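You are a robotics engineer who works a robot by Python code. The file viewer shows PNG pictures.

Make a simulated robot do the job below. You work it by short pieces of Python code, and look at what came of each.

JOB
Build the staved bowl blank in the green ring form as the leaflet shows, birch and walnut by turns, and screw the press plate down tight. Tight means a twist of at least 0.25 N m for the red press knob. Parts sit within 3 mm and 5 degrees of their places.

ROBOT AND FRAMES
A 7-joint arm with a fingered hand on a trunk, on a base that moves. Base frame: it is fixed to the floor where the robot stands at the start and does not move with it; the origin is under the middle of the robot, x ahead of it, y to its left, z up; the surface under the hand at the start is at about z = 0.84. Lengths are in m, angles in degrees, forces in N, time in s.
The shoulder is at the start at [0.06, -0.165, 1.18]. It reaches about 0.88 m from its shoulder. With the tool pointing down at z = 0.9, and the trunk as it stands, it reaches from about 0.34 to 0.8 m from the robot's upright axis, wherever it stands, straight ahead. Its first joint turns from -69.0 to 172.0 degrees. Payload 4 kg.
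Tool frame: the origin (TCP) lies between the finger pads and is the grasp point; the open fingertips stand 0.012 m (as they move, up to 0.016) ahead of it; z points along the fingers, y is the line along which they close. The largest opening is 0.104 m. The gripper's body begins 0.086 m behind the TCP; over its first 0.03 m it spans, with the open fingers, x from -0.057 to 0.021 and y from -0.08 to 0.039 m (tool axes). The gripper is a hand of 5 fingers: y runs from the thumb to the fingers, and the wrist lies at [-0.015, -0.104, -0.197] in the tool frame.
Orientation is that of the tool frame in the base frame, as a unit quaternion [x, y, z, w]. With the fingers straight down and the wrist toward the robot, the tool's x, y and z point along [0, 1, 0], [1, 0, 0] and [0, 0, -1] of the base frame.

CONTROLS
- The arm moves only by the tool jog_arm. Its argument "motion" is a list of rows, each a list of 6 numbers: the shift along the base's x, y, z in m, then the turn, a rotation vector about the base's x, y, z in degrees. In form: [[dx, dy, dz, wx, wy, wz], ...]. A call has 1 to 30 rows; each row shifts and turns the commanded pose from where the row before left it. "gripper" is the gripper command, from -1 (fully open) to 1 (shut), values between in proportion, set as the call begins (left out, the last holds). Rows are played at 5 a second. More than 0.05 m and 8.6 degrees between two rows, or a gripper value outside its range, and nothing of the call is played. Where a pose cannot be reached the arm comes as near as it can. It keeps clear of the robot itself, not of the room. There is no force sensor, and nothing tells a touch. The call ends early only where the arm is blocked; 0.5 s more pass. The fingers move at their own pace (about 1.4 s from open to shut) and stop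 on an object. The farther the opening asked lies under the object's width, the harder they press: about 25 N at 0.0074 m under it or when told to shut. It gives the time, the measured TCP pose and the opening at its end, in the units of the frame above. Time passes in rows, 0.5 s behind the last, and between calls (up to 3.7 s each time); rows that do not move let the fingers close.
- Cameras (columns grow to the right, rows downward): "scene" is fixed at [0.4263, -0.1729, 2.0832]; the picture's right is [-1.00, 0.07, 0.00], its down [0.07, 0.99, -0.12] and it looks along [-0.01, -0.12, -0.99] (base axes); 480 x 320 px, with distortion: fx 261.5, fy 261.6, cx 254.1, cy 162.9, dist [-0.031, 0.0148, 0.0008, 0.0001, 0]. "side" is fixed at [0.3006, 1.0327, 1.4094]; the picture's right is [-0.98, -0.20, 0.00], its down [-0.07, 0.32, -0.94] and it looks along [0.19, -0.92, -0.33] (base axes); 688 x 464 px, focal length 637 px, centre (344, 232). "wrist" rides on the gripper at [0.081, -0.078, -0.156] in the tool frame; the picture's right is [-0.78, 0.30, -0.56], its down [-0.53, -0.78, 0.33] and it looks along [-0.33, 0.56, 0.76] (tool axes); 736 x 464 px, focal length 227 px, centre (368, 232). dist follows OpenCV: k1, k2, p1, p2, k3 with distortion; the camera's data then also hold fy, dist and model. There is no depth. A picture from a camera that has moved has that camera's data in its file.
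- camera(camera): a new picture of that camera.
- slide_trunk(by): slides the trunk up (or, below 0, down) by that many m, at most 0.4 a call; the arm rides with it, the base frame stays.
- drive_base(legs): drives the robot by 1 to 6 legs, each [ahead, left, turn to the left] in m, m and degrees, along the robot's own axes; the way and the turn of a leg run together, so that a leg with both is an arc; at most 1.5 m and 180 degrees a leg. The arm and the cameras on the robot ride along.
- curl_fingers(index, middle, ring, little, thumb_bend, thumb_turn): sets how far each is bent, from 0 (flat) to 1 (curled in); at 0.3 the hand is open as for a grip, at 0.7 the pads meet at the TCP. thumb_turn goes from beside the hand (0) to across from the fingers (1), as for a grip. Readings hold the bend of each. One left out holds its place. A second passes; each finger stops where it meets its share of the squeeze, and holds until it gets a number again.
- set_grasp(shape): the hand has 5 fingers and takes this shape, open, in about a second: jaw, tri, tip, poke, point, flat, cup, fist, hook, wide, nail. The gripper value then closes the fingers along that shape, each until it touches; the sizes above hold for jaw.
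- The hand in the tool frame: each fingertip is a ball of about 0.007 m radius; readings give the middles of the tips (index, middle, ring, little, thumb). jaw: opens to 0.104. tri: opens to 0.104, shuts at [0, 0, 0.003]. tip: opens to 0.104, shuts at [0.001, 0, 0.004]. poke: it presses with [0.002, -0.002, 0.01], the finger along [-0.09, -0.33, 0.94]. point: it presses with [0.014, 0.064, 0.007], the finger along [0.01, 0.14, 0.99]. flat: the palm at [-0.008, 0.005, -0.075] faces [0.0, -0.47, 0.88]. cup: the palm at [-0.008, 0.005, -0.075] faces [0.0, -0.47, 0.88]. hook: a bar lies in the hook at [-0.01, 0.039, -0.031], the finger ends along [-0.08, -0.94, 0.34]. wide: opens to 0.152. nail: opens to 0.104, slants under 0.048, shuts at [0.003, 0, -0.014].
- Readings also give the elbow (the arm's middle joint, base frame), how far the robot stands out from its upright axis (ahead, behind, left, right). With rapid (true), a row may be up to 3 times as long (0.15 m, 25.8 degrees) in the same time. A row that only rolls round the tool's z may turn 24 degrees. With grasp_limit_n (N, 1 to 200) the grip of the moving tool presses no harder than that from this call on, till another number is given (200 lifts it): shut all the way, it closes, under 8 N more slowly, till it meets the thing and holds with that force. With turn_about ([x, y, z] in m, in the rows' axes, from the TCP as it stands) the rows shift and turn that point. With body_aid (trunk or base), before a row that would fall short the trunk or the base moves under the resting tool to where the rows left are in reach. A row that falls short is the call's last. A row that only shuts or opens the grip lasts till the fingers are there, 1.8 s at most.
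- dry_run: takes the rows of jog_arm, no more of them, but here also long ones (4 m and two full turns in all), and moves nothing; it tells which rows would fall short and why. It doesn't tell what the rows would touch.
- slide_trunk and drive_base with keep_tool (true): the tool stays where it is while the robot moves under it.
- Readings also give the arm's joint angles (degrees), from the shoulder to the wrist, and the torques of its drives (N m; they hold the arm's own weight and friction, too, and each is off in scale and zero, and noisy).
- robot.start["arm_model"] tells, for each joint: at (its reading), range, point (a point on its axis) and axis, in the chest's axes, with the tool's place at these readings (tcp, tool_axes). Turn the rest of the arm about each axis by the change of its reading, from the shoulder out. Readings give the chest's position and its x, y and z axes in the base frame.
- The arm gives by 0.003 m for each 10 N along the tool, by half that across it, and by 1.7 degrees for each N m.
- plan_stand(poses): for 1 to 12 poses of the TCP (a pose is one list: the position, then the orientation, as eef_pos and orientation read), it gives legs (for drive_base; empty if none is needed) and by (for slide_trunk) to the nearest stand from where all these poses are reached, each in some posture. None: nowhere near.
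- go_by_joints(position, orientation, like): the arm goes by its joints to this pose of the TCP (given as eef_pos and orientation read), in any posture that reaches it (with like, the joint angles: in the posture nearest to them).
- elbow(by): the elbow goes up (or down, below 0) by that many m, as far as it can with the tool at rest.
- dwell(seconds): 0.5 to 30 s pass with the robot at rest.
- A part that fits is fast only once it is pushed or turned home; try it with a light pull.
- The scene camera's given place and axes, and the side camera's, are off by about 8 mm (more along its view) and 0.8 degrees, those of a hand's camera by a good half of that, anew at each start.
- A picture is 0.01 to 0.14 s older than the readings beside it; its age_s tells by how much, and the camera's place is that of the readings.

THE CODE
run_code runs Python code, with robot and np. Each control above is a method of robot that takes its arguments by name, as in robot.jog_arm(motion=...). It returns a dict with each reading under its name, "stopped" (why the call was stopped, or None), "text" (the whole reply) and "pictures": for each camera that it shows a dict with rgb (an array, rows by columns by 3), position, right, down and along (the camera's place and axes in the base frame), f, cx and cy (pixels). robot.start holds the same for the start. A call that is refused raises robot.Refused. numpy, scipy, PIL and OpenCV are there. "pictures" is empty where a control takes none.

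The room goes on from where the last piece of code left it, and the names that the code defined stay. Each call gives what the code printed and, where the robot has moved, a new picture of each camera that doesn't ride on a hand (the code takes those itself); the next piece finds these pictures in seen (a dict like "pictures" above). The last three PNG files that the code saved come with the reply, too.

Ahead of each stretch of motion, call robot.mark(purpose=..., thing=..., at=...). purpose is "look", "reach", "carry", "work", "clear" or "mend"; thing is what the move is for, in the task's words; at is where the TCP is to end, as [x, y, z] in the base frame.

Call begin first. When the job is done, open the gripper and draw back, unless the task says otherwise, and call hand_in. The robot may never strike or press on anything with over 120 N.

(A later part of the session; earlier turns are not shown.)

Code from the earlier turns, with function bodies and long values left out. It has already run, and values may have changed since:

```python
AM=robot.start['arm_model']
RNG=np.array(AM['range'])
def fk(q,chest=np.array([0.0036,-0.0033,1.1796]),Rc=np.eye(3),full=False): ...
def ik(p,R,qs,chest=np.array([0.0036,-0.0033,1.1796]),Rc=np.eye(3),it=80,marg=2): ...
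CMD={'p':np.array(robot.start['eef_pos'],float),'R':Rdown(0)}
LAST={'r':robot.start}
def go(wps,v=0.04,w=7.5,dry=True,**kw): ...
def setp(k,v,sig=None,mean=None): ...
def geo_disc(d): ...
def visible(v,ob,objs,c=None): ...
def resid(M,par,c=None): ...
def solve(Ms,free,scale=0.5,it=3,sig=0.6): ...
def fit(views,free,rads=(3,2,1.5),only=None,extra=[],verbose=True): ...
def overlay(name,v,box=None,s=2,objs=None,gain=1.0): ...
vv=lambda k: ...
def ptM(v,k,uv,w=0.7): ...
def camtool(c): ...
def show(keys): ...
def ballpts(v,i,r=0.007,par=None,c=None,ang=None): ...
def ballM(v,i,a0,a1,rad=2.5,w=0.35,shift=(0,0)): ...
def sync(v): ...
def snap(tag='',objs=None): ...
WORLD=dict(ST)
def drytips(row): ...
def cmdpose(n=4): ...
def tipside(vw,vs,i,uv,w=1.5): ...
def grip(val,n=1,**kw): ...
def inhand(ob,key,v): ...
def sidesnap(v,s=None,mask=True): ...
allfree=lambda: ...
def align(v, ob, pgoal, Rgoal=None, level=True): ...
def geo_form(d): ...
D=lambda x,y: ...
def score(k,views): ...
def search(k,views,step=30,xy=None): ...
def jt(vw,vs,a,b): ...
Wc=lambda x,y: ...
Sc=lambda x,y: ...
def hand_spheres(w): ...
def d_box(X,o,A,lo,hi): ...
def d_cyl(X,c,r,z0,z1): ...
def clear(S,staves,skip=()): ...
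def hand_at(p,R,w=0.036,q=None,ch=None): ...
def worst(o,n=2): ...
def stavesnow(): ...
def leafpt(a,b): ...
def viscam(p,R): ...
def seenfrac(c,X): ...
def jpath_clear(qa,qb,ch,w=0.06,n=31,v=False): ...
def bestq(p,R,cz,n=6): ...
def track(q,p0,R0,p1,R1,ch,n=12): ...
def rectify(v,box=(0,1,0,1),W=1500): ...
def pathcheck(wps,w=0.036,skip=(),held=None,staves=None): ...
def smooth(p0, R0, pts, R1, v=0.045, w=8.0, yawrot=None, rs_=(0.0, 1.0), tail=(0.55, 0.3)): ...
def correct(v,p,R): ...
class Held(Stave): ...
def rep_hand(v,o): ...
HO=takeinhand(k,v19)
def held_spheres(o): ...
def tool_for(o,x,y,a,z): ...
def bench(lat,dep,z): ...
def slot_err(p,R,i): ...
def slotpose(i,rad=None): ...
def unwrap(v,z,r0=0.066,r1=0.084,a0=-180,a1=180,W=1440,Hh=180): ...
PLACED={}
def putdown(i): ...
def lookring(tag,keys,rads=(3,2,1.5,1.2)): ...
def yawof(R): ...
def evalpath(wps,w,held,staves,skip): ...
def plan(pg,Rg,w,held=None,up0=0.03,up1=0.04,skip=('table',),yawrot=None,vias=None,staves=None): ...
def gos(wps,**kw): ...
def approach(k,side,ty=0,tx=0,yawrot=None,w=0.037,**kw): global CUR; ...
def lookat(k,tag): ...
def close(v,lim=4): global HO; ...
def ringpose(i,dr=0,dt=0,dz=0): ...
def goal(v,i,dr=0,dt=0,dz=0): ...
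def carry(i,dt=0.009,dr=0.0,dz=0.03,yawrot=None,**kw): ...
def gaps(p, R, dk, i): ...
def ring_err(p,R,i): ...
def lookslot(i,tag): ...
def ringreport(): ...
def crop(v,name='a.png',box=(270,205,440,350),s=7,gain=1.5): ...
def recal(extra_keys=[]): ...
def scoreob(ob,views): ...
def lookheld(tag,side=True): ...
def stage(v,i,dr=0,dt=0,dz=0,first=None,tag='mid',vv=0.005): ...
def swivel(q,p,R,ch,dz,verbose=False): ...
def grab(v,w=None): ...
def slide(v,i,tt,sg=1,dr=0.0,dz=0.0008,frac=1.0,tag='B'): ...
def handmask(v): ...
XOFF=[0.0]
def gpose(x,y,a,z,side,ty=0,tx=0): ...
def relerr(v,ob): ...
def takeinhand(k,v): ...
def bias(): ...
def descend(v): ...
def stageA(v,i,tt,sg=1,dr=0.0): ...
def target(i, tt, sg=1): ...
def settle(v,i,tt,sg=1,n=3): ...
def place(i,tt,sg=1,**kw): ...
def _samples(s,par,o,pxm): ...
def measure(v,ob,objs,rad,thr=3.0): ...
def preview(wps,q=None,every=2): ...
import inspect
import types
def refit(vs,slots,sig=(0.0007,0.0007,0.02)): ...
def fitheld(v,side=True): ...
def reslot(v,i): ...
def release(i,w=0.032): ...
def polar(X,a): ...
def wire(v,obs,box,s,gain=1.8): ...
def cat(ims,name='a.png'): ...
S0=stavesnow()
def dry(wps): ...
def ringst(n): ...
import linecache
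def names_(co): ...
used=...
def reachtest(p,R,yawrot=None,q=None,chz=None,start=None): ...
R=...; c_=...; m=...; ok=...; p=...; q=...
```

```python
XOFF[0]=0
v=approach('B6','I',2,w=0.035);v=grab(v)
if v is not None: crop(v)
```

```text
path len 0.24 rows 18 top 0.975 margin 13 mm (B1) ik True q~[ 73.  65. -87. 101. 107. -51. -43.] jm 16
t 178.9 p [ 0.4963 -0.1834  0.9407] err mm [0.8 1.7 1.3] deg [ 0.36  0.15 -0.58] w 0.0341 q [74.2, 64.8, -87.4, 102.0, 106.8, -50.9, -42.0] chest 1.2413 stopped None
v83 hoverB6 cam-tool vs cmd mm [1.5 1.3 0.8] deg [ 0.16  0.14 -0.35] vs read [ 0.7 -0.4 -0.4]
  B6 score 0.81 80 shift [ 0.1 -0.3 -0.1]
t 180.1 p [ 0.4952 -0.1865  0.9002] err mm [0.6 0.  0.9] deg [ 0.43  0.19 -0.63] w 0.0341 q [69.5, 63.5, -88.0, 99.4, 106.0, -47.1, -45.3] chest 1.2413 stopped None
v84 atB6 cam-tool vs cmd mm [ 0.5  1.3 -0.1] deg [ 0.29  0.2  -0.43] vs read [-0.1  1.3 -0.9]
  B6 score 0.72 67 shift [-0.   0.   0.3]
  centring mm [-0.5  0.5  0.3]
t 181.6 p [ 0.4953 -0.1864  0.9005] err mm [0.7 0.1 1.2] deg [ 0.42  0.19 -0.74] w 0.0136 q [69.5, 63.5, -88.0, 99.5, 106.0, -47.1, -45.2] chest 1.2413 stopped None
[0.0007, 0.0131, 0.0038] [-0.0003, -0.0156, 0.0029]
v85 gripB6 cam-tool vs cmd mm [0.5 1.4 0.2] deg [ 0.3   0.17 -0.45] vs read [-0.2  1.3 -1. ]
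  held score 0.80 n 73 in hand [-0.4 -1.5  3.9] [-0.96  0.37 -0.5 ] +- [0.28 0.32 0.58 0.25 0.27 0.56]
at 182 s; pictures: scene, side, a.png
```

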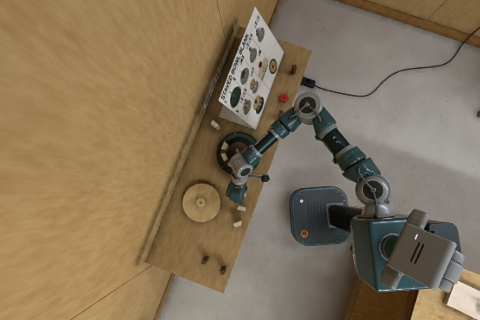

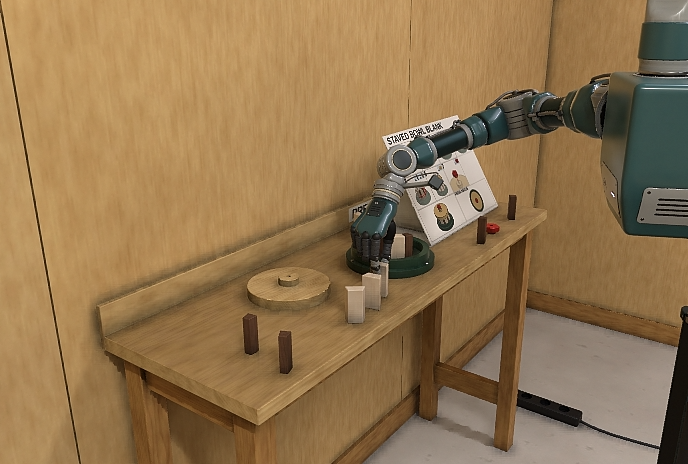

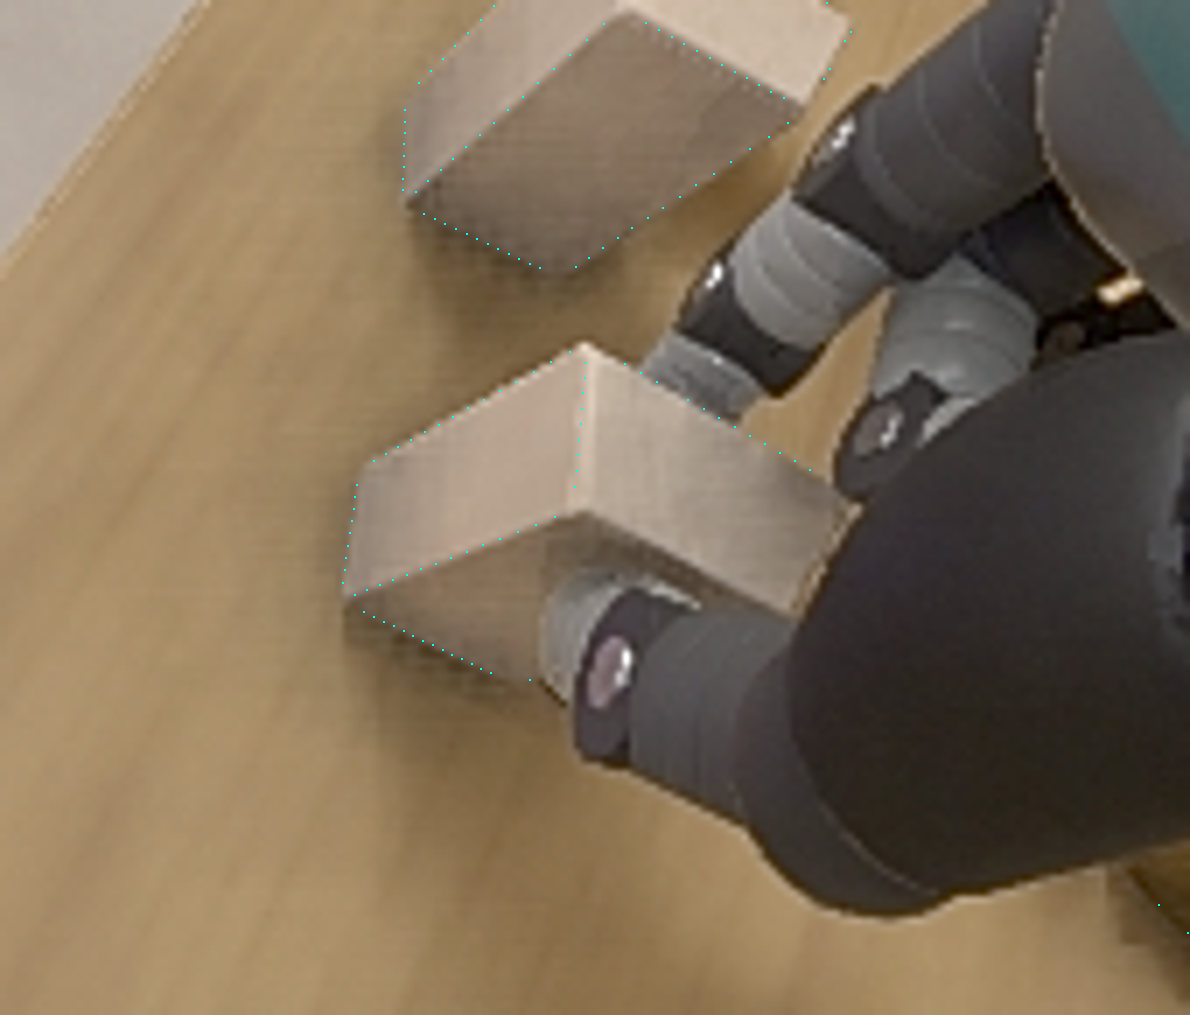

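```python
def stageA(v,i,tt,sg=1,dr=0.0):
    a=goal(v,i,dr,tt+sg*0.0065,0.020);b=goal(v,i,dr,tt+sg*0.006,0.0019);c=goal(v,i,dr,tt+sg*0.003,0.0014)
    r=go([(a[0],a[1],0.008),(b[0],b[1],0.006),(c[0],c[1],0.002)])
    return lookslot(i,'A') if r else None
def settle(v,i,tt,sg=1,n=3):
    for it in range(n+1):
        f,t,up,yaw=v['err'];e=sg*(max(f[1]*sg,t[1]*sg-0.0005)*sg-tt)
        if v['score']<0.5: print('STOP: poor fit');return v,False
        if e<0.00055 and up<0.0022 and abs(f[0])<0.0016 and abs(yaw)<3: return v,True
        if it==n or up>0.007: break
        v=slide(v,i,tt if e>0 else f[1],sg,dz=0.0012,frac=1.0,tag='BCC'[it])
    print('STOP: not settled');return v,False
v=carry(8,dt=0.009)
if v is not None and v['score']>0.5:
    v=stageA(v,8,-0.0015)
crop(v,box=(250,205,470,400),s=5.5)
```

```text
path len 0.36 rows 17 top 1.015 margin 2 mm (W4) ik True q~[  81.   61.  -94.   80.  108. -108. -141.] jm 2
t 185.6 p [ 0.4396 -0.3575  0.9512] err mm [1.5 1.  3.2] deg [ 0.13  0.13 -0.18] w 0.014 q [80.3, 61.2, -91.6, 81.0, 107.8, -109.1, -140.4] chest 1.2418 stopped None
v86 hover8 cam-tool vs cmd mm [1.3 1.3 1.1] deg [ 0.19  0.16 -0.17] vs read [-0.2  0.4 -2.1]
  held score 0.77 n 71 in hand [-0.4 -2.2  3.7] [-0.48  1.06  1.29] +- [0.23 0.21 0.37 0.22 0.29 0.52]
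  foot rad,tan [-1.7  8.7] top [-1.3  8.1] up 31.2 yaw -1.6 gaps {7: array([7.9, 9.9, 7.5, 9.5])}
t 187.4 p [ 0.4394 -0.3505  0.9194] err mm [0.3 1.1 1.2] deg [ 0.13 -0.09 -0.26] w 0.014 q [76.4, 60.6, -91.1, 79.3, 108.8, -104.3, -138.1] chest 1.2418 stopped None
v87 A8 cam-tool vs cmd mm [0.9 1.2 0.8] deg [ 0.33 -0.17 -0.24] vs read [ 0.6  0.  -0.4]
  held score 0.67 n 56 in hand [-0.4 -2.1  3.7] [-0.62  1.79  1.17] +- [0.28 0.26 0.48 0.48 0.33 0.6 ]
  foot rad,tan [1.  2.2] top [1.2 1.6] up 0.7 yaw -0.6 gaps {7: array([3.1, 3.6, 2.6, 3. ])}
at 187 s; pictures: scene, side, a.png
```

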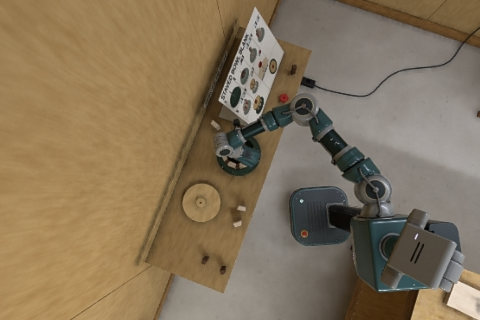

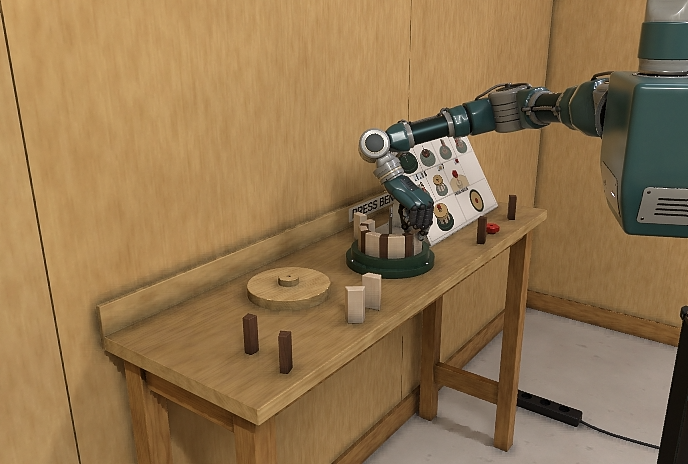

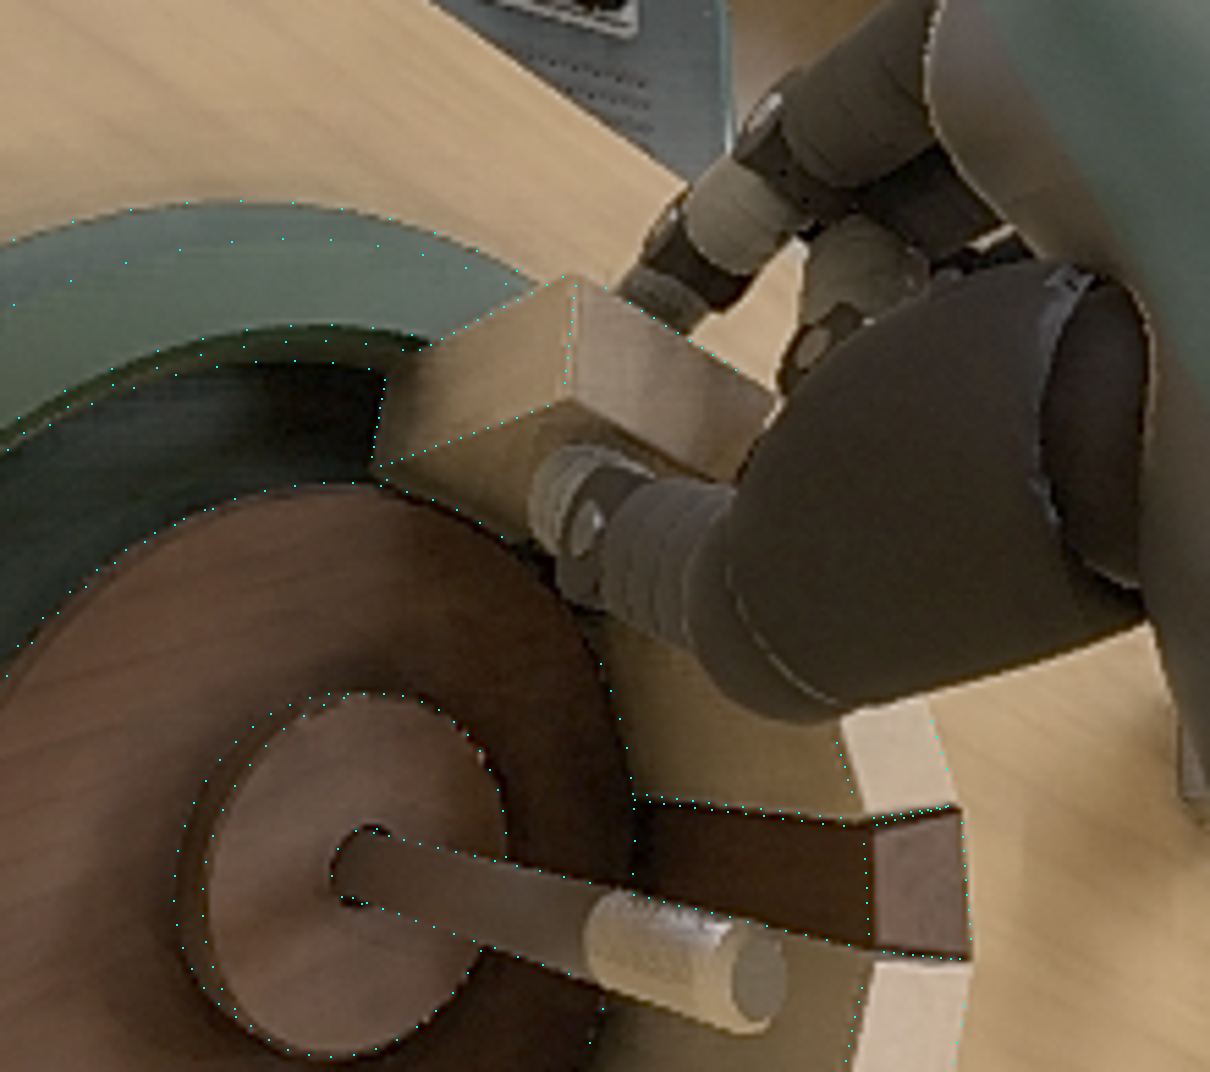

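```python
v,ok=settle(v,8,-0.0016)
if ok: v=release(8);ringreport()
crop(v,box=(250,205,470,400),s=5.5)
```

```text
slide [-0.8 -3.5  0.5] [ 0.   0.  -2.4]
t 188.5 p [ 0.4428 -0.3479  0.9197] err mm [1.5 0.8 1. ] deg [ 0.    0.07 -0.14] w 0.012 q [76.2, 60.3, -90.7, 78.7, 109.6, -103.8, -136.1] chest 1.2418 stopped None
v88 B8 cam-tool vs cmd mm [ 0.8 -0.  -0.5] deg [ 0.1   0.04 -0.11] vs read [-0.6 -0.8 -1.5]
  held score 0.68 n 58 in hand [-0.6 -2.4  3.3] [-1.34  2.65 -0.49] +- [0.28 0.28 0.52 0.4  0.31 0.61]
  foot rad,tan [ 0.3 -0.8] top [-0.5 -2.7] up 1.1 yaw 1.4 gaps {7: array([ 0. ,  0.3, -2. , -1.8])}
  slide [-0.  -0.6  0. ] [-1.3  0.  -1.8]
t 189.2 p [ 0.441  -0.3494  0.9217] err mm [-0.1 -0.1  3. ] deg [ 0.07  0.13 -0.09] w 0.0119 q [75.9, 61.2, -90.2, 78.7, 110.6, -103.0, -135.8] chest 1.2419 stopped None
v89 C8 cam-tool vs cmd mm [0.7 1.1 0.6] deg [ 0.06 -0.11  0.07] vs read [ 0.7  1.2 -2.4]
  held score 0.69 n 58 in hand [-0.5 -2.4  3.3] [-1.34  2.4  -1.74] +- [0.29 0.28 0.53 0.38 0.31 0.55]
  foot rad,tan [ 0.6 -0.8] top [-0.1 -0.9] up 2.6 yaw 1.1 gaps {7: array([ 0.2,  0.3, -0.2, -0.1])}
  slide [-0.5 -0.8 -1.4] [ 0.   0.  -1.6]
t 189.9 p [ 0.4413 -0.3485  0.9196] err mm [-0.6  0.3  2.3] deg [ 0.08  0.13 -0.27] w 0.0105 q [75.5, 61.1, -89.9, 78.0, 111.3, -102.5, -134.8] chest 1.2419 stopped None
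v90 C8 cam-tool vs cmd mm [0.5 0.3 1. ] deg [ 0.1   0.2  -0.25] vs read [ 1.   0.  -1.3]
  held score 0.72 n 55 in hand [-0.3 -1.3  4. ] [0.38 2.97 0.59] +- [0.26 0.27 0.49 0.42 0.28 0.58]
  foot rad,tan [-0.7 -1.3] top [ 0.3 -2.2] up 0.2 yaw -2.4 gaps {7: array([-0.3, -1.5, -0.9, -2.1])}
t 191.6 p [ 0.4413 -0.3483  0.9197] err mm [-0.6  0.5  2.4] deg [ 0.18  0.19 -0.17] w 0.0322 q [75.5, 61.1, -89.9, 78.0, 111.3, -102.5, -134.9] chest 1.2419 stopped None
[-0.0001, 0.0231, 0.0043] [-0.0001, -0.0236, 0.0033]
v91 open8 cam-tool vs cmd mm [0.5 0.4 1. ] deg [ 0.15  0.16 -0.2 ] vs read [ 1.1 -0.1 -1.4]
  slot 0 [-0.8 -1.3] yaw 0.6 gap to prev None
  slot 1 [-1.4 -1.6] yaw 0.3 gap to prev [ 0.1 -0.5]
  slot 2 [ 0.4 -1.4] yaw -0.4 gap to prev [0.9 0.3]
  slot 3 [ 0.7 -2. ] yaw 1.2 gap to prev [0.2 0. ]
  slot 4 [-0.  -2.5] yaw 1.1 gap to prev [ 0.4 -0.2]
  slot 5 [-0.2 -2.4] yaw 1.4 gap to prev [0.7 0.4]
  slot 6 [-0.6 -2.1] yaw -1.2 gap to prev [ 1.1 -0.2]
  slot 7 [-1.3 -0.4] yaw -1.0 gap to prev [1.8 2. ]
  slot 8 [-1.3 -1.9] yaw -2.2 gap to prev [-1.1 -2.3]
at 192 s; pictures: scene, side, a.png
```

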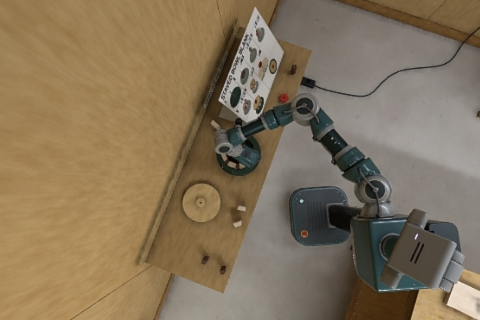

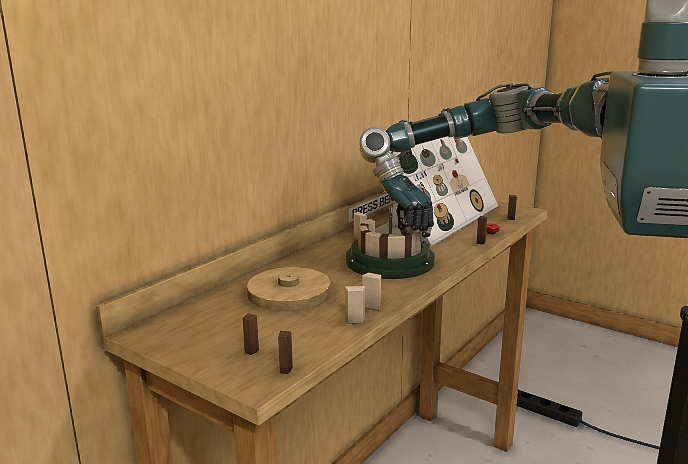

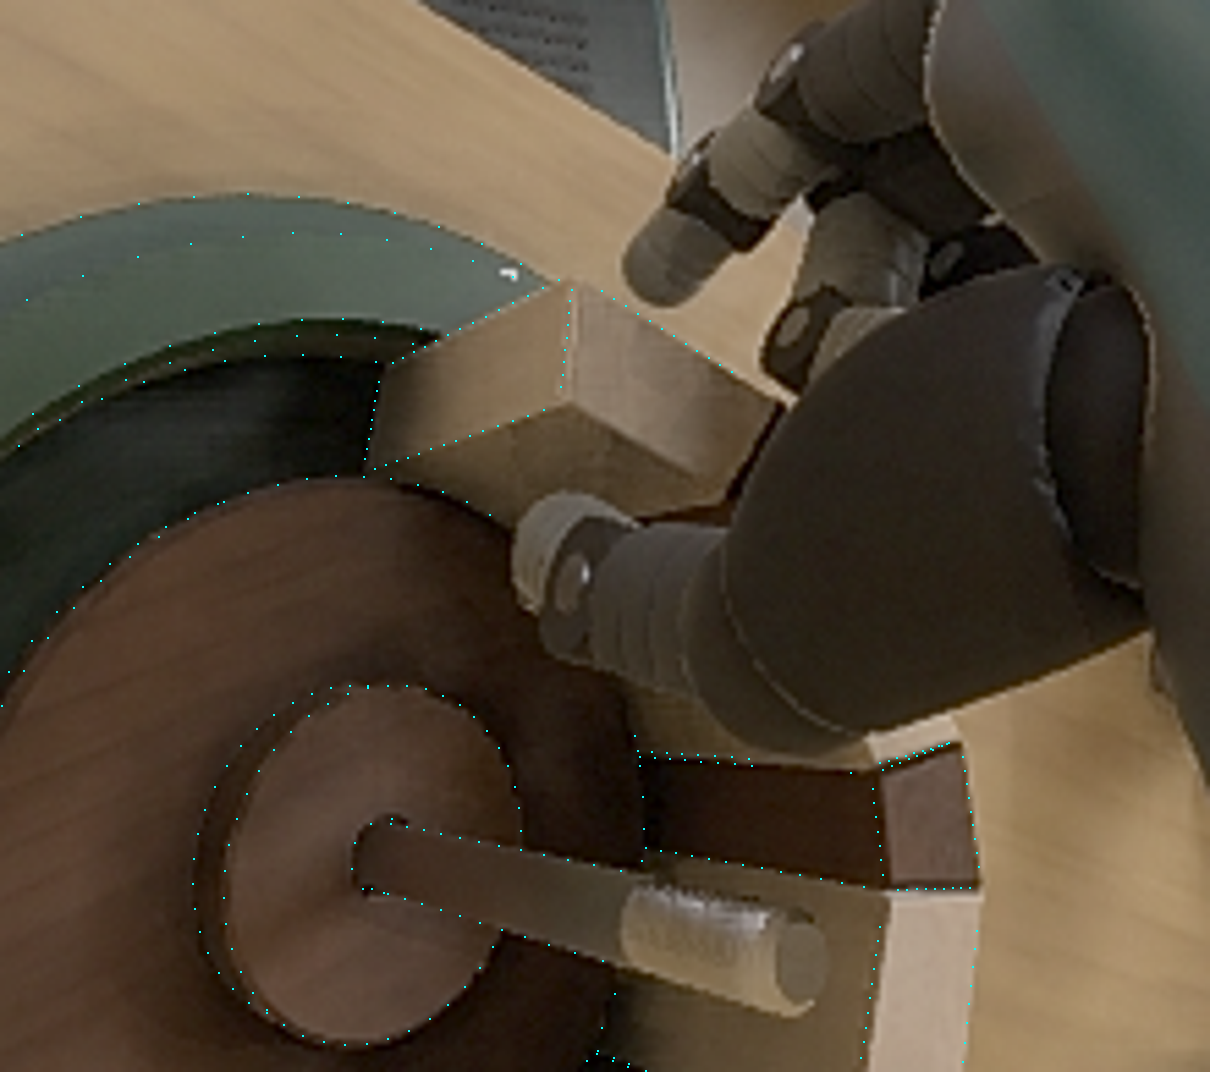

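```python
x,y,a,z=ringpose(7,-0.0007,-0.002);setp('s7',[x,y,a],[0.001,0.001,0.03])
XOFF[0]=0.001
for k,ty in [('W2',0),('W2',-8),('W1',0),('W1',-8)]:
    p,R=gpose(*stavesnow()[k],'O',ty,0)
    wps=plan(p+[0,0,0.04],R,0.037,up1=0.02)
    if wps is None: continue
    q=preview(wps,every=6)
    print(k,ty,worst(clear(hand_at(p,R,0.037,q,np.array(LAST['r']['chest position'])),stavesnow(),skip=(k,)),4))
```

```text
path len 0.60 rows 15 top 0.975 margin 2 mm (rod) ik True q~[ 80.   6. -91.  42. 111. -53. -47.] jm 9
    [ 0.4419 -0.3488  0.939 ] 152 [  77.   62.  -89.   78.  112. -105. -135.] True
    [ 0.5524 -0.1424  0.975 ] 115 [ 80.  41. -86.  72. 121. -83. -88.] True
    [0.6754 0.0873 0.9702] 74 [ 83.   9. -90.  46. 112. -56. -45.] True
    [0.6789 0.0938 0.9394] 73 [ 80.   6. -91.  42. 111. -53. -47.] True
W2 0 [('table', 48), ('W1', 68), ('plate', 134), ('B4', 152)]
 path len 0.60 rows 15 top 0.975 margin 2 mm (rod) ik True q~[ 81.  10. -94.  54. 102. -45. -39.] jm 9
    [ 0.4419 -0.3488  0.939 ] 152 [  77.   62.  -89.   78.  112. -105. -135.] True
    [ 0.5521 -0.1424  0.975 ] 115 [ 80.  44. -85.  76. 120. -80. -89.] True
    [0.6749 0.0873 0.9703] 74 [ 84.  12. -93.  57. 103. -48. -39.] True
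    [0.6784 0.0939 0.9395] 73 [ 82.  10. -94.  54. 102. -45. -39.] True
W2 -8 [('table', 48), ('W1', 65), ('plate', 135), ('B4', 144)]
 path len 0.61 rows 15 top 0.975 margin 4 mm (rod) ik True q~[ 79.   7. -91.  55. 111. -57. -52.] jm 9
    [ 0.4419 -0.3488  0.9395] 152 [  77.   62.  -89.   78.  112. -105. -135.] True
    [ 0.5165 -0.1197  0.975 ] 123 [ 80.  42. -86.  80. 120. -84. -89.] True
    [0.5992 0.1339 0.9703] 92 [ 82.   9. -90.  59. 112. -59. -51.] True
    [0.6018 0.1418 0.9394] 91 [ 79.   7. -90.  56. 111. -57. -52.] True
W1 0 [('table', 48), ('W2', 50), ('B4', 148), ('plate', 189)]
 path len 0.61 rows 15 top 0.975 margin 4 mm (rod) ik True q~[ 80.  11. -92.  66. 103. -49. -47.] jm 9
    [ 0.4419 -0.3488  0.9395] 152 [  77.   62.  -89.   78.  112. -105. -135.] True
    [ 0.5163 -0.1198  0.975 ] 123 [ 79.  44. -85.  83. 120. -81. -90.] True
    [0.5987 0.1339 0.9704] 92 [ 83.  13. -91.  68. 105. -52. -47.] True
    [0.6013 0.1418 0.9395] 91 [ 80.  11. -93.  66. 103. -49. -47.] True
W1 -8 [('table', 48), ('W2', 57), ('B4', 142), ('B5', 185)]
at 192 s; pictures: none, as the robot has not moved
```

```python
v=approach('W2','O',0);v=grab(v)
if v is not None: crop(v)
```

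```text
path len 0.60 rows 15 top 0.975 margin 2 mm (rod) ik True q~[ 80.   6. -91.  42. 111. -53. -47.] jm 9
t 195.1 p [0.6783 0.0928 0.9393] err mm [-0.6 -1.  -0.1] deg [ 0.26  0.19 -0.37] w 0.0357 q [80.4, 7.4, -90.8, 44.9, 110.1, -52.7, -44.6] chest 1.2425 stopped None
v92 hoverW2 cam-tool vs cmd mm [-0.9  0.2 -0.7] deg [ 0.26  0.14 -0.35] vs read [-0.4  1.2 -0.6]
  W2 score 0.73 86 shift [ 0.2  0.1 -0.3]
t 196.5 p [0.6799 0.0951 0.9   ] err mm [1.2 1.8 0.8] deg [ 0.32  0.13 -0.04] w 0.0357 q [77.4, 4.9, -92.2, 39.4, 112.5, -50.5, -49.6] chest 1.2421 stopped None
v93 atW2 cam-tool vs cmd mm [ 3.1  2.1 -0.3] deg [0.25 0.18 0.04] vs read [ 1.9  0.3 -1.1]
  W2 score 0.72 87 shift [0.1 0.  0.1]
  centring mm [ 0.8 -1.6  0.5]
t 198.0 p [0.6801 0.0947 0.9   ] err mm [1.4 1.4 0.8] deg [ 0.32  0.13 -0.04] w 0.016 q [77.4, 4.9, -92.2, 39.4, 112.5, -50.5, -49.6] chest 1.2421 stopped None
[0.0007, 0.0174, 0.0043] [0.0, -0.0135, 0.0032]
v94 gripW2 cam-tool vs cmd mm [ 3.3  1.7 -0.4] deg [0.23 0.15 0.01] vs read [ 1.9  0.3 -1.1]
  held score 0.74 n 71 in hand [1.5 2.9 3.9] [ 4.01 -0.2  -0.64] +- [0.32 0.31 0.56 0.29 0.29 0.76]
at 198 s; pictures: scene, side, a.png
```

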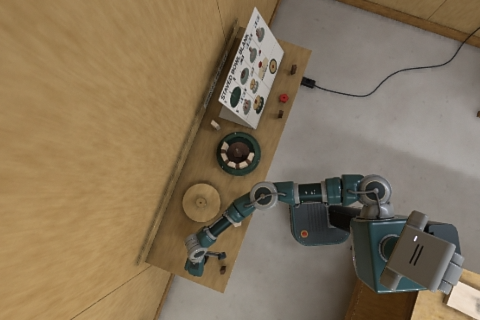

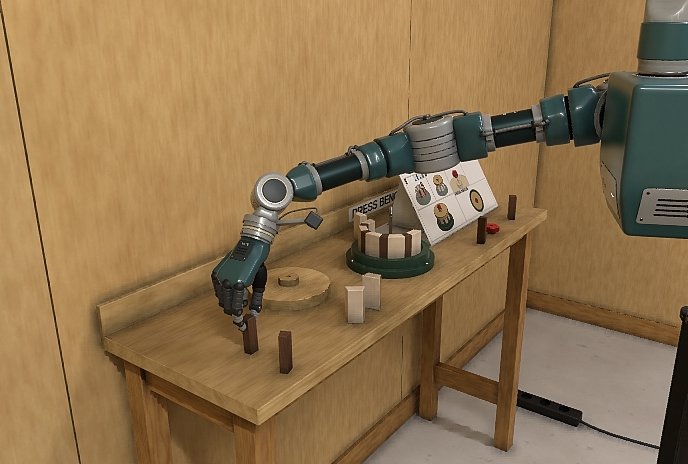

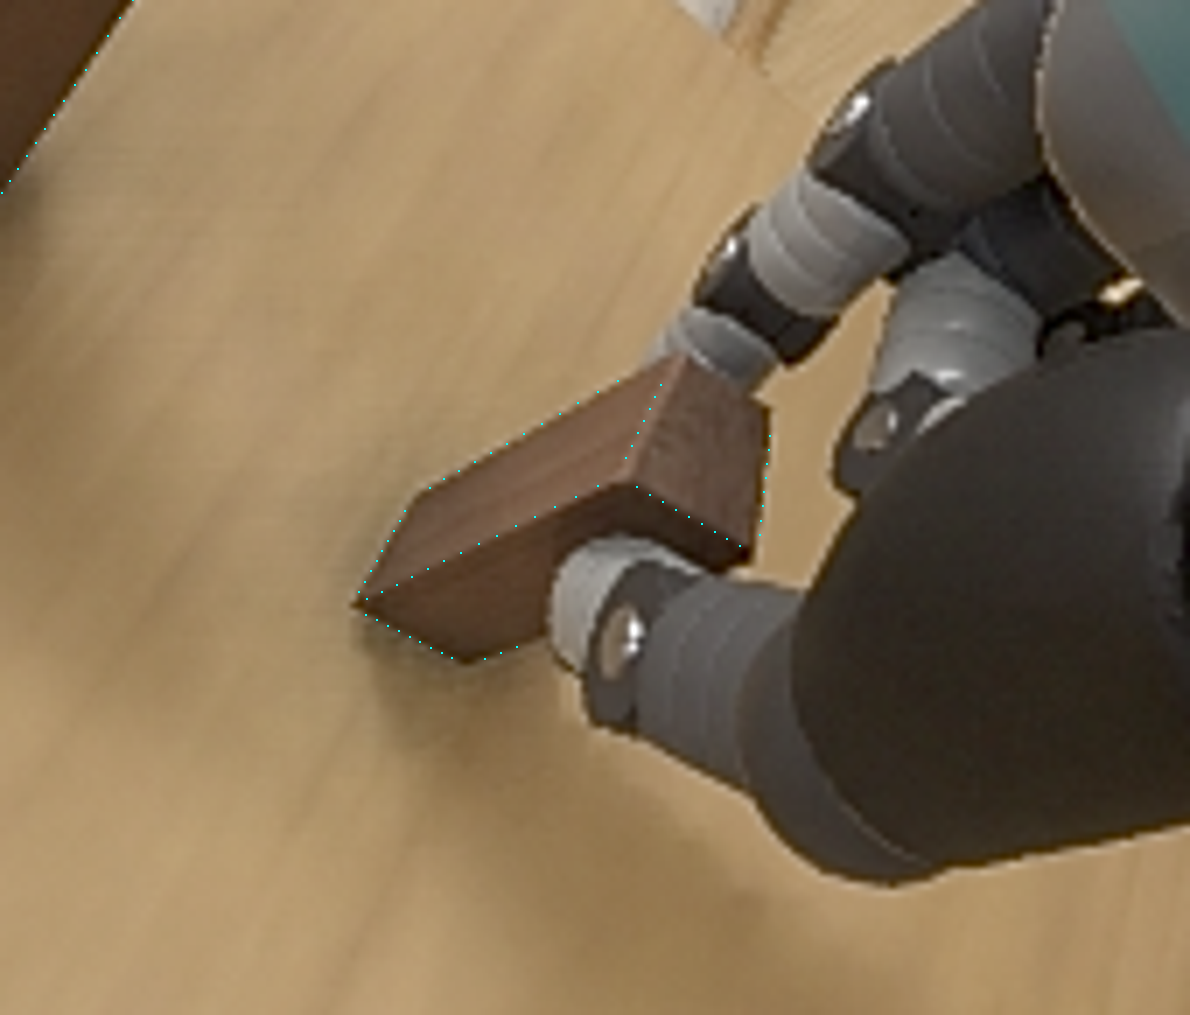

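```python
v=carry(9,dt=0.009)
if v is not None:
    refit([v],range(16),sig=(0.001,0.001,0.03));ringreport()
    crop(v,box=(230,185,470,400),s=5)
```

```text
path len 0.76 rows 18 top 1.035 margin 11 mm (B6) ik True q~[ 100.  100. -118.  118.   64.  -35.   24.] jm 23
t 202.1 p [ 0.4331 -0.3847  0.9498] err mm [0.  0.5 2.1] deg [ 0.24  0.29 -0.19] w 0.0156 q [98.1, 99.5, -116.2, 119.3, 62.5, -36.2, 26.4] chest 1.2422 stopped None
v95 hover9 cam-tool vs cmd mm [2.3 2.2 1.9] deg [ 0.14  0.17 -0.05] vs read [ 2.3  1.7 -0.2]
  held score 0.59 n 71 in hand [1.4 2.8 3.5] [ 3.44 -0.68 -1.09] +- [0.32 0.28 0.52 0.27 0.37 0.92]
  foot rad,tan [-2.   8.5] top [-1.5  8.1] up 30.8 yaw 0.8 gaps {8: array([ 8.5, 12.1,  8.3, 11.8])}
  slot 0 [-0.4 -1.3] yaw 0.4 gap to prev None
  slot 1 [-1.5 -1.1] yaw -0.8 gap to prev [ 0.7 -0.1]
  slot 2 [ 0.6 -1.5] yaw -0.6 gap to prev [ 0.2 -0.2]
  slot 3 [ 0.7 -2.1] yaw 1.7 gap to prev [0.2 0.3]
  slot 4 [-0.3 -2.3] yaw -0.1 gap to prev [ 0.8 -0.3]
  slot 5 [-0.3 -2.5] yaw 0.3 gap to prev [0.4 0.1]
  slot 6 [-0.5 -2.5] yaw 0.4 gap to prev [0.5 0.1]
  slot 7 [-0.6 -2.1] yaw 0.2 gap to prev [0.9 0.5]
  slot 8 [-1.4 -2. ] yaw -1.4 gap to prev [ 0.4 -0.5]
at 202 s; pictures: scene, side, a.png
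```

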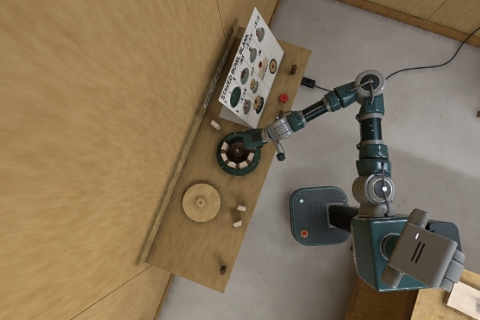

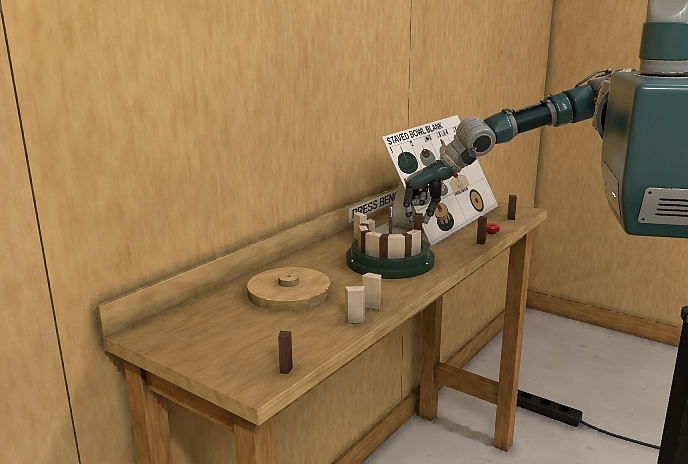

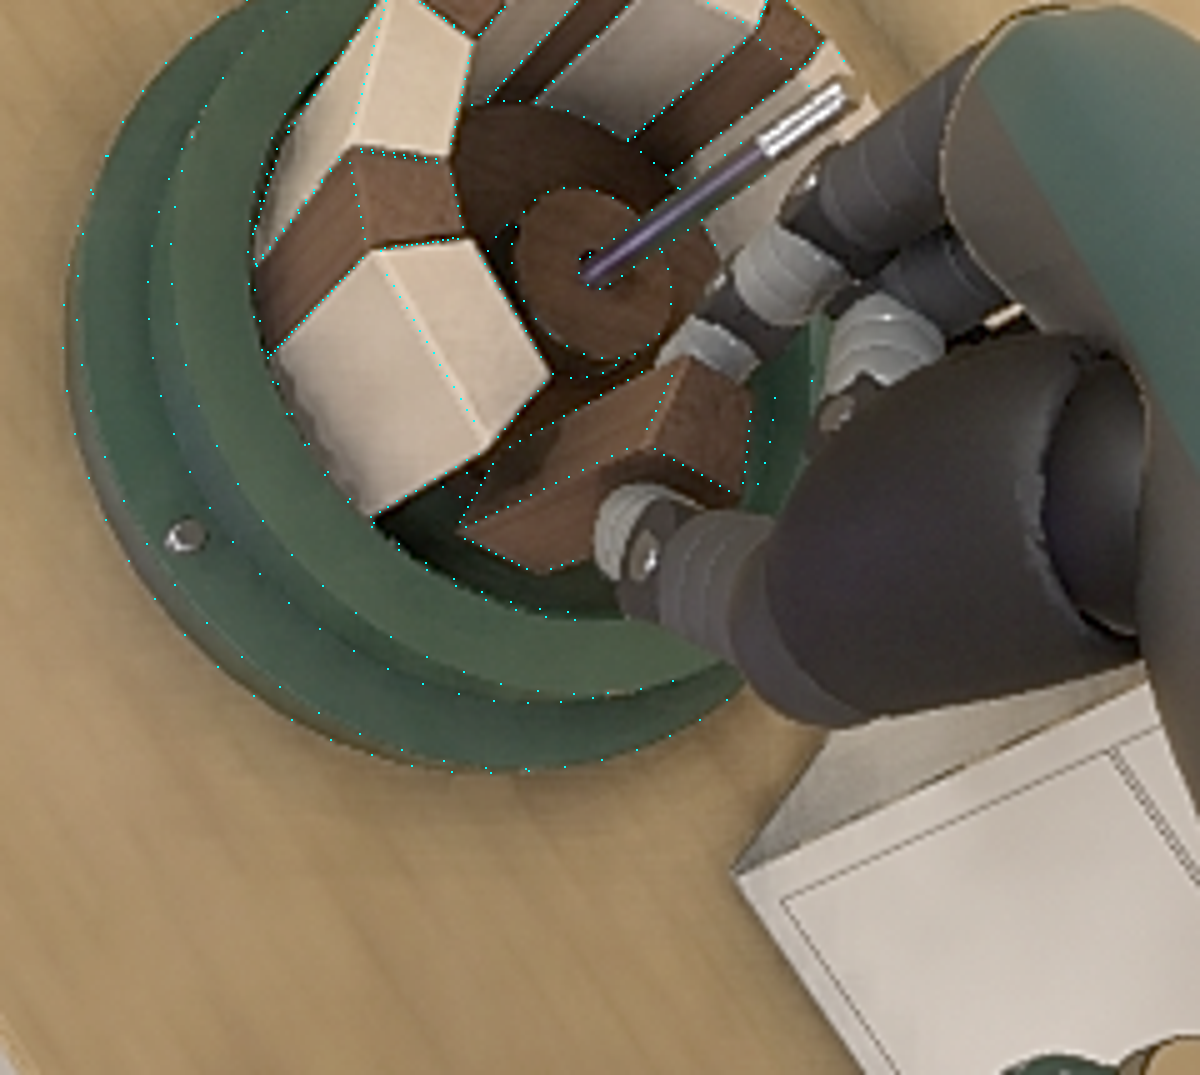

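```python
v=reslot(v,9)
tt=-0.0018
v=stageA(v,9,tt)
ok=False
if v is not None: v,ok=settle(v,9,tt,n=2)
box=(320,245,400,330)
cat([wire(v,[HO,PLACED[8]],box,9),overlay(None,v,box,9,gain=1.8,objs=[])]);print(ok)
```

```text
held score 0.58 n 71 in hand [1.4 2.8 3.5] [ 3.44 -0.66 -1.11] +- [0.32 0.28 0.52 0.27 0.37 0.92]
  foot rad,tan [-2.1  8.5] top [-1.6  8.1] up 30.8 yaw 0.8 gaps {8: array([ 8.6, 12. ,  8.4, 11.7])}
t 204.2 p [ 0.4314 -0.3789  0.9195] err mm [ 0.4 -0.9  1.2] deg [ 0.17 -0.12 -0.13] w 0.0155 q [96.7, 96.8, -121.4, 120.8, 45.1, -36.2, 48.6] chest 1.2422 stopped None
v96 A9 cam-tool vs cmd mm [2.2 0.9 0.7] deg [ 0.09  0.03 -0.15] vs read [ 1.8  1.7 -0.5]
  held (hidden) score 0.45 n 37 in hand [1.6 2.7 3.6] [ 3.52 -0.98 -1.07] +- [0.24 0.25 0.34 0.63 0.61 0.73]
  foot rad,tan [0.7 2.4] top [0.8 1.8] up 1.0 yaw -1.1 gaps {8: array([4.4, 5.4, 3.8, 4.8])}
  slide [-0.6 -3.9  0. ] [ 0.   0.  -2.3]
t 205.1 p [ 0.4317 -0.3728  0.9189] err mm [0.1 1.2 0.6] deg [ 0.33  0.13 -0.28] w 0.0155 q [96.9, 96.1, -121.9, 121.8, 42.0, -38.2, 54.0] chest 1.2422 stopped None
v97 B9 cam-tool vs cmd mm [0.2 0.6 0.4] deg [ 0.28  0.23 -0.13] vs read [ 0.1 -0.7 -0.2]
  held (hidden) score 0.63 n 35 in hand [1.9 3.  3.5] [ 3.04 -0.72 -0.6 ] +- [0.24 0.24 0.33 0.61 0.6  0.71]
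  foot rad,tan [-0.3 -2.7] top [ 0.1 -2.7] up 0.6 yaw 0.8 gaps {8: array([-0.4, -0.3, -0.4, -0.3])}
True
at 205 s; pictures: scene, side, a.png
```

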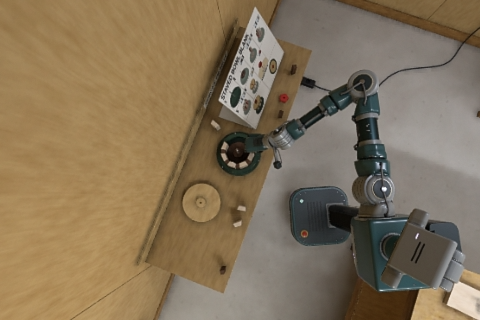

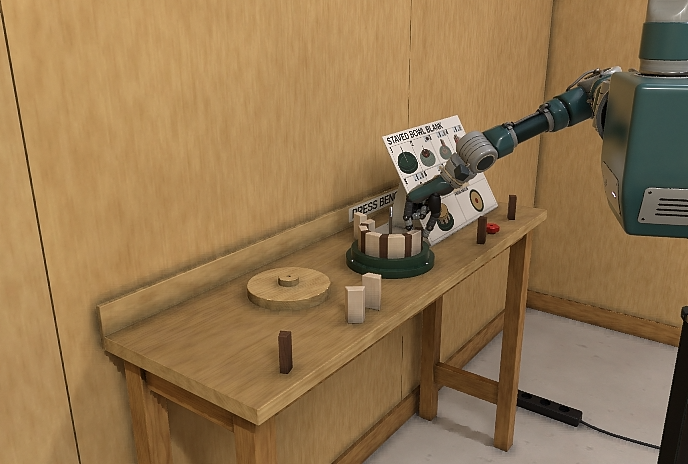

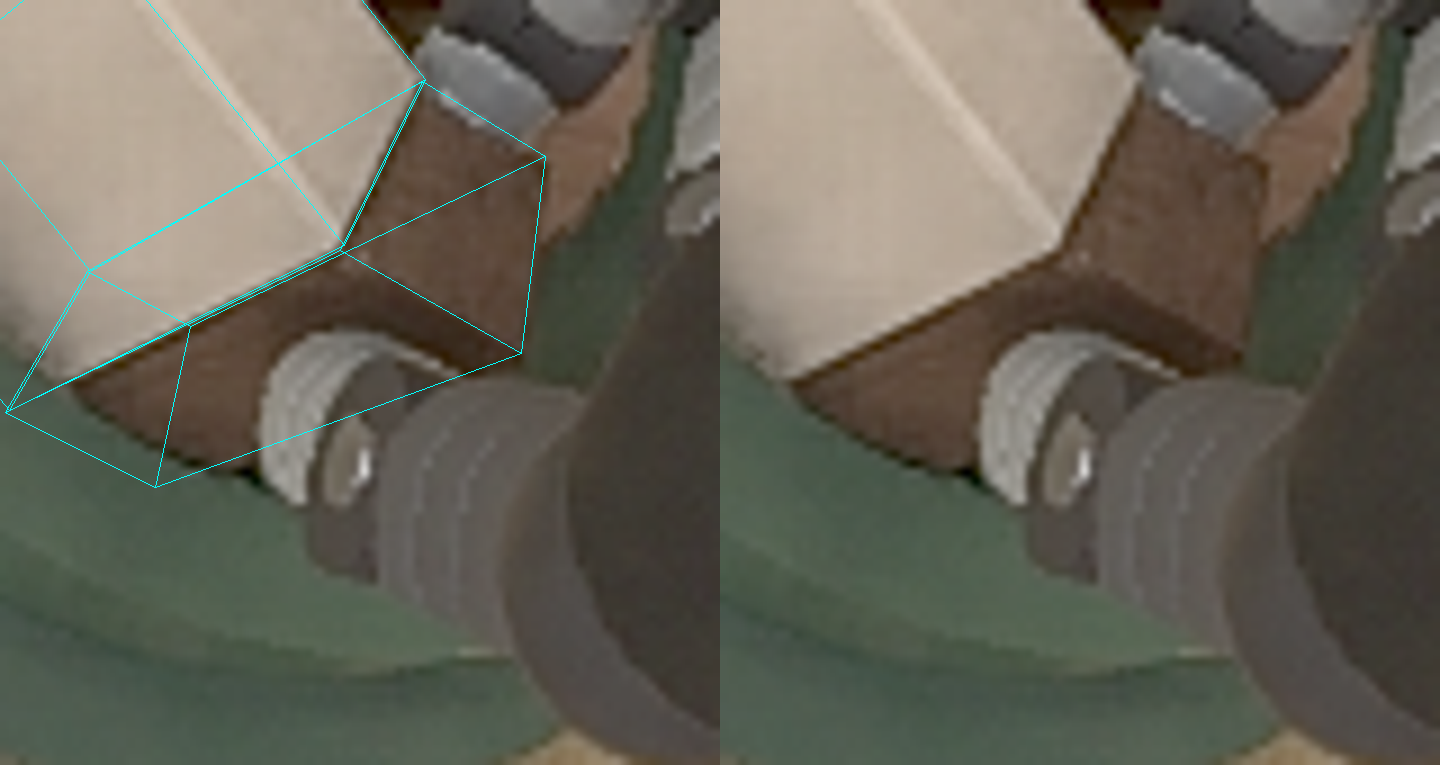

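```python
v=release(9);ringreport()
cat([wire(v,[PLACED[9],PLACED[8]],box,9),overlay(None,v,box,9,gain=1.8,objs=[])])
XOFF[0]=0
for k,ty in [('B4',0)]:
    p,R=gpose(*stavesnow()[k],'O',ty,0)
    wps=plan(p+[0,0,0.04],R,0.037,up1=0.02)
    if wps is None: continue
    q=preview(wps,every=3)
    print(k,ty,worst(clear(hand_at(p,R,0.037,q,np.array(LAST['r']['chest position'])),stavesnow(),skip=(k,)),4))
```

```text
t 206.6 p [ 0.4323 -0.3742  0.9191] err mm [ 0.7 -0.2  0.8] deg [ 0.24  0.05 -0.12] w 0.0317 q [96.8, 96.0, -121.9, 121.7, 41.9, -38.1, 54.0] chest 1.2422 stopped None
[-0.0003, 0.0232, 0.0038] [-0.0013, -0.0242, 0.003]
v98 open9 cam-tool vs cmd mm [ 1.6  0.3 -0.6] deg [ 0.23  0.16 -0.25] vs read [ 0.9  0.4 -1.4]
  slot 0 [-0.4 -1.3] yaw 0.4 gap to prev None
  slot 1 [-1.5 -1.1] yaw -0.8 gap to prev [ 0.7 -0.1]
  slot 2 [ 0.6 -1.5] yaw -0.6 gap to prev [ 0.2 -0.2]
  slot 3 [ 0.7 -2.1] yaw 1.7 gap to prev [0.2 0.3]
  slot 4 [-0.3 -2.3] yaw -0.1 gap to prev [ 0.8 -0.3]
  slot 5 [-0.3 -2.5] yaw 0.3 gap to prev [0.4 0.1]
  slot 6 [-0.5 -2.5] yaw 0.4 gap to prev [0.5 0.1]
  slot 7 [-0.6 -2.1] yaw 0.2 gap to prev [0.9 0.5]
  slot 8 [-1.4 -2.1] yaw -1.3 gap to prev [ 0.3 -0.6]
  slot 9 [-0.6 -2.6] yaw 0.5 gap to prev [-0.3 -0.2]
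 path len 0.42 rows 17 top 0.975 margin 9 mm (rod) ik True q~[  86.   39. -102.   85.  125.  -59.  -73.] jm 20
    [ 0.4316 -0.374   0.9404] -4 [  98.   97. -119.  122.   47.  -40.   49.] True
    [ 0.4474 -0.3184  0.9731] 16 [  99.   93. -114.  122.   68.  -39.   22.] True
    [ 0.4674 -0.2479  0.9749] 40 [  99.   81. -114.  117.   89.  -37.   -6.] True
    [ 0.4874 -0.1774  0.9749] 63 [  96.   67. -111.  109.  109.  -40.  -33.] True
    [ 0.5075 -0.1068  0.9737] 87 [  92.   52. -105.   97.  121.  -51.  -56.] True
    [ 0.5218 -0.0562  0.9527] 104 [  88.   39. -103.   86.  126.  -60.  -72.] True
    [ 0.5218 -0.0562  0.9394] 104 [  86.   39. -103.   85.  125.  -59.  -73.] True
B4 0 [('B5', 21), ('table', 48), ('plate', 86), ('W1', 146)]
at 207 s; pictures: scene, side, a.png
```

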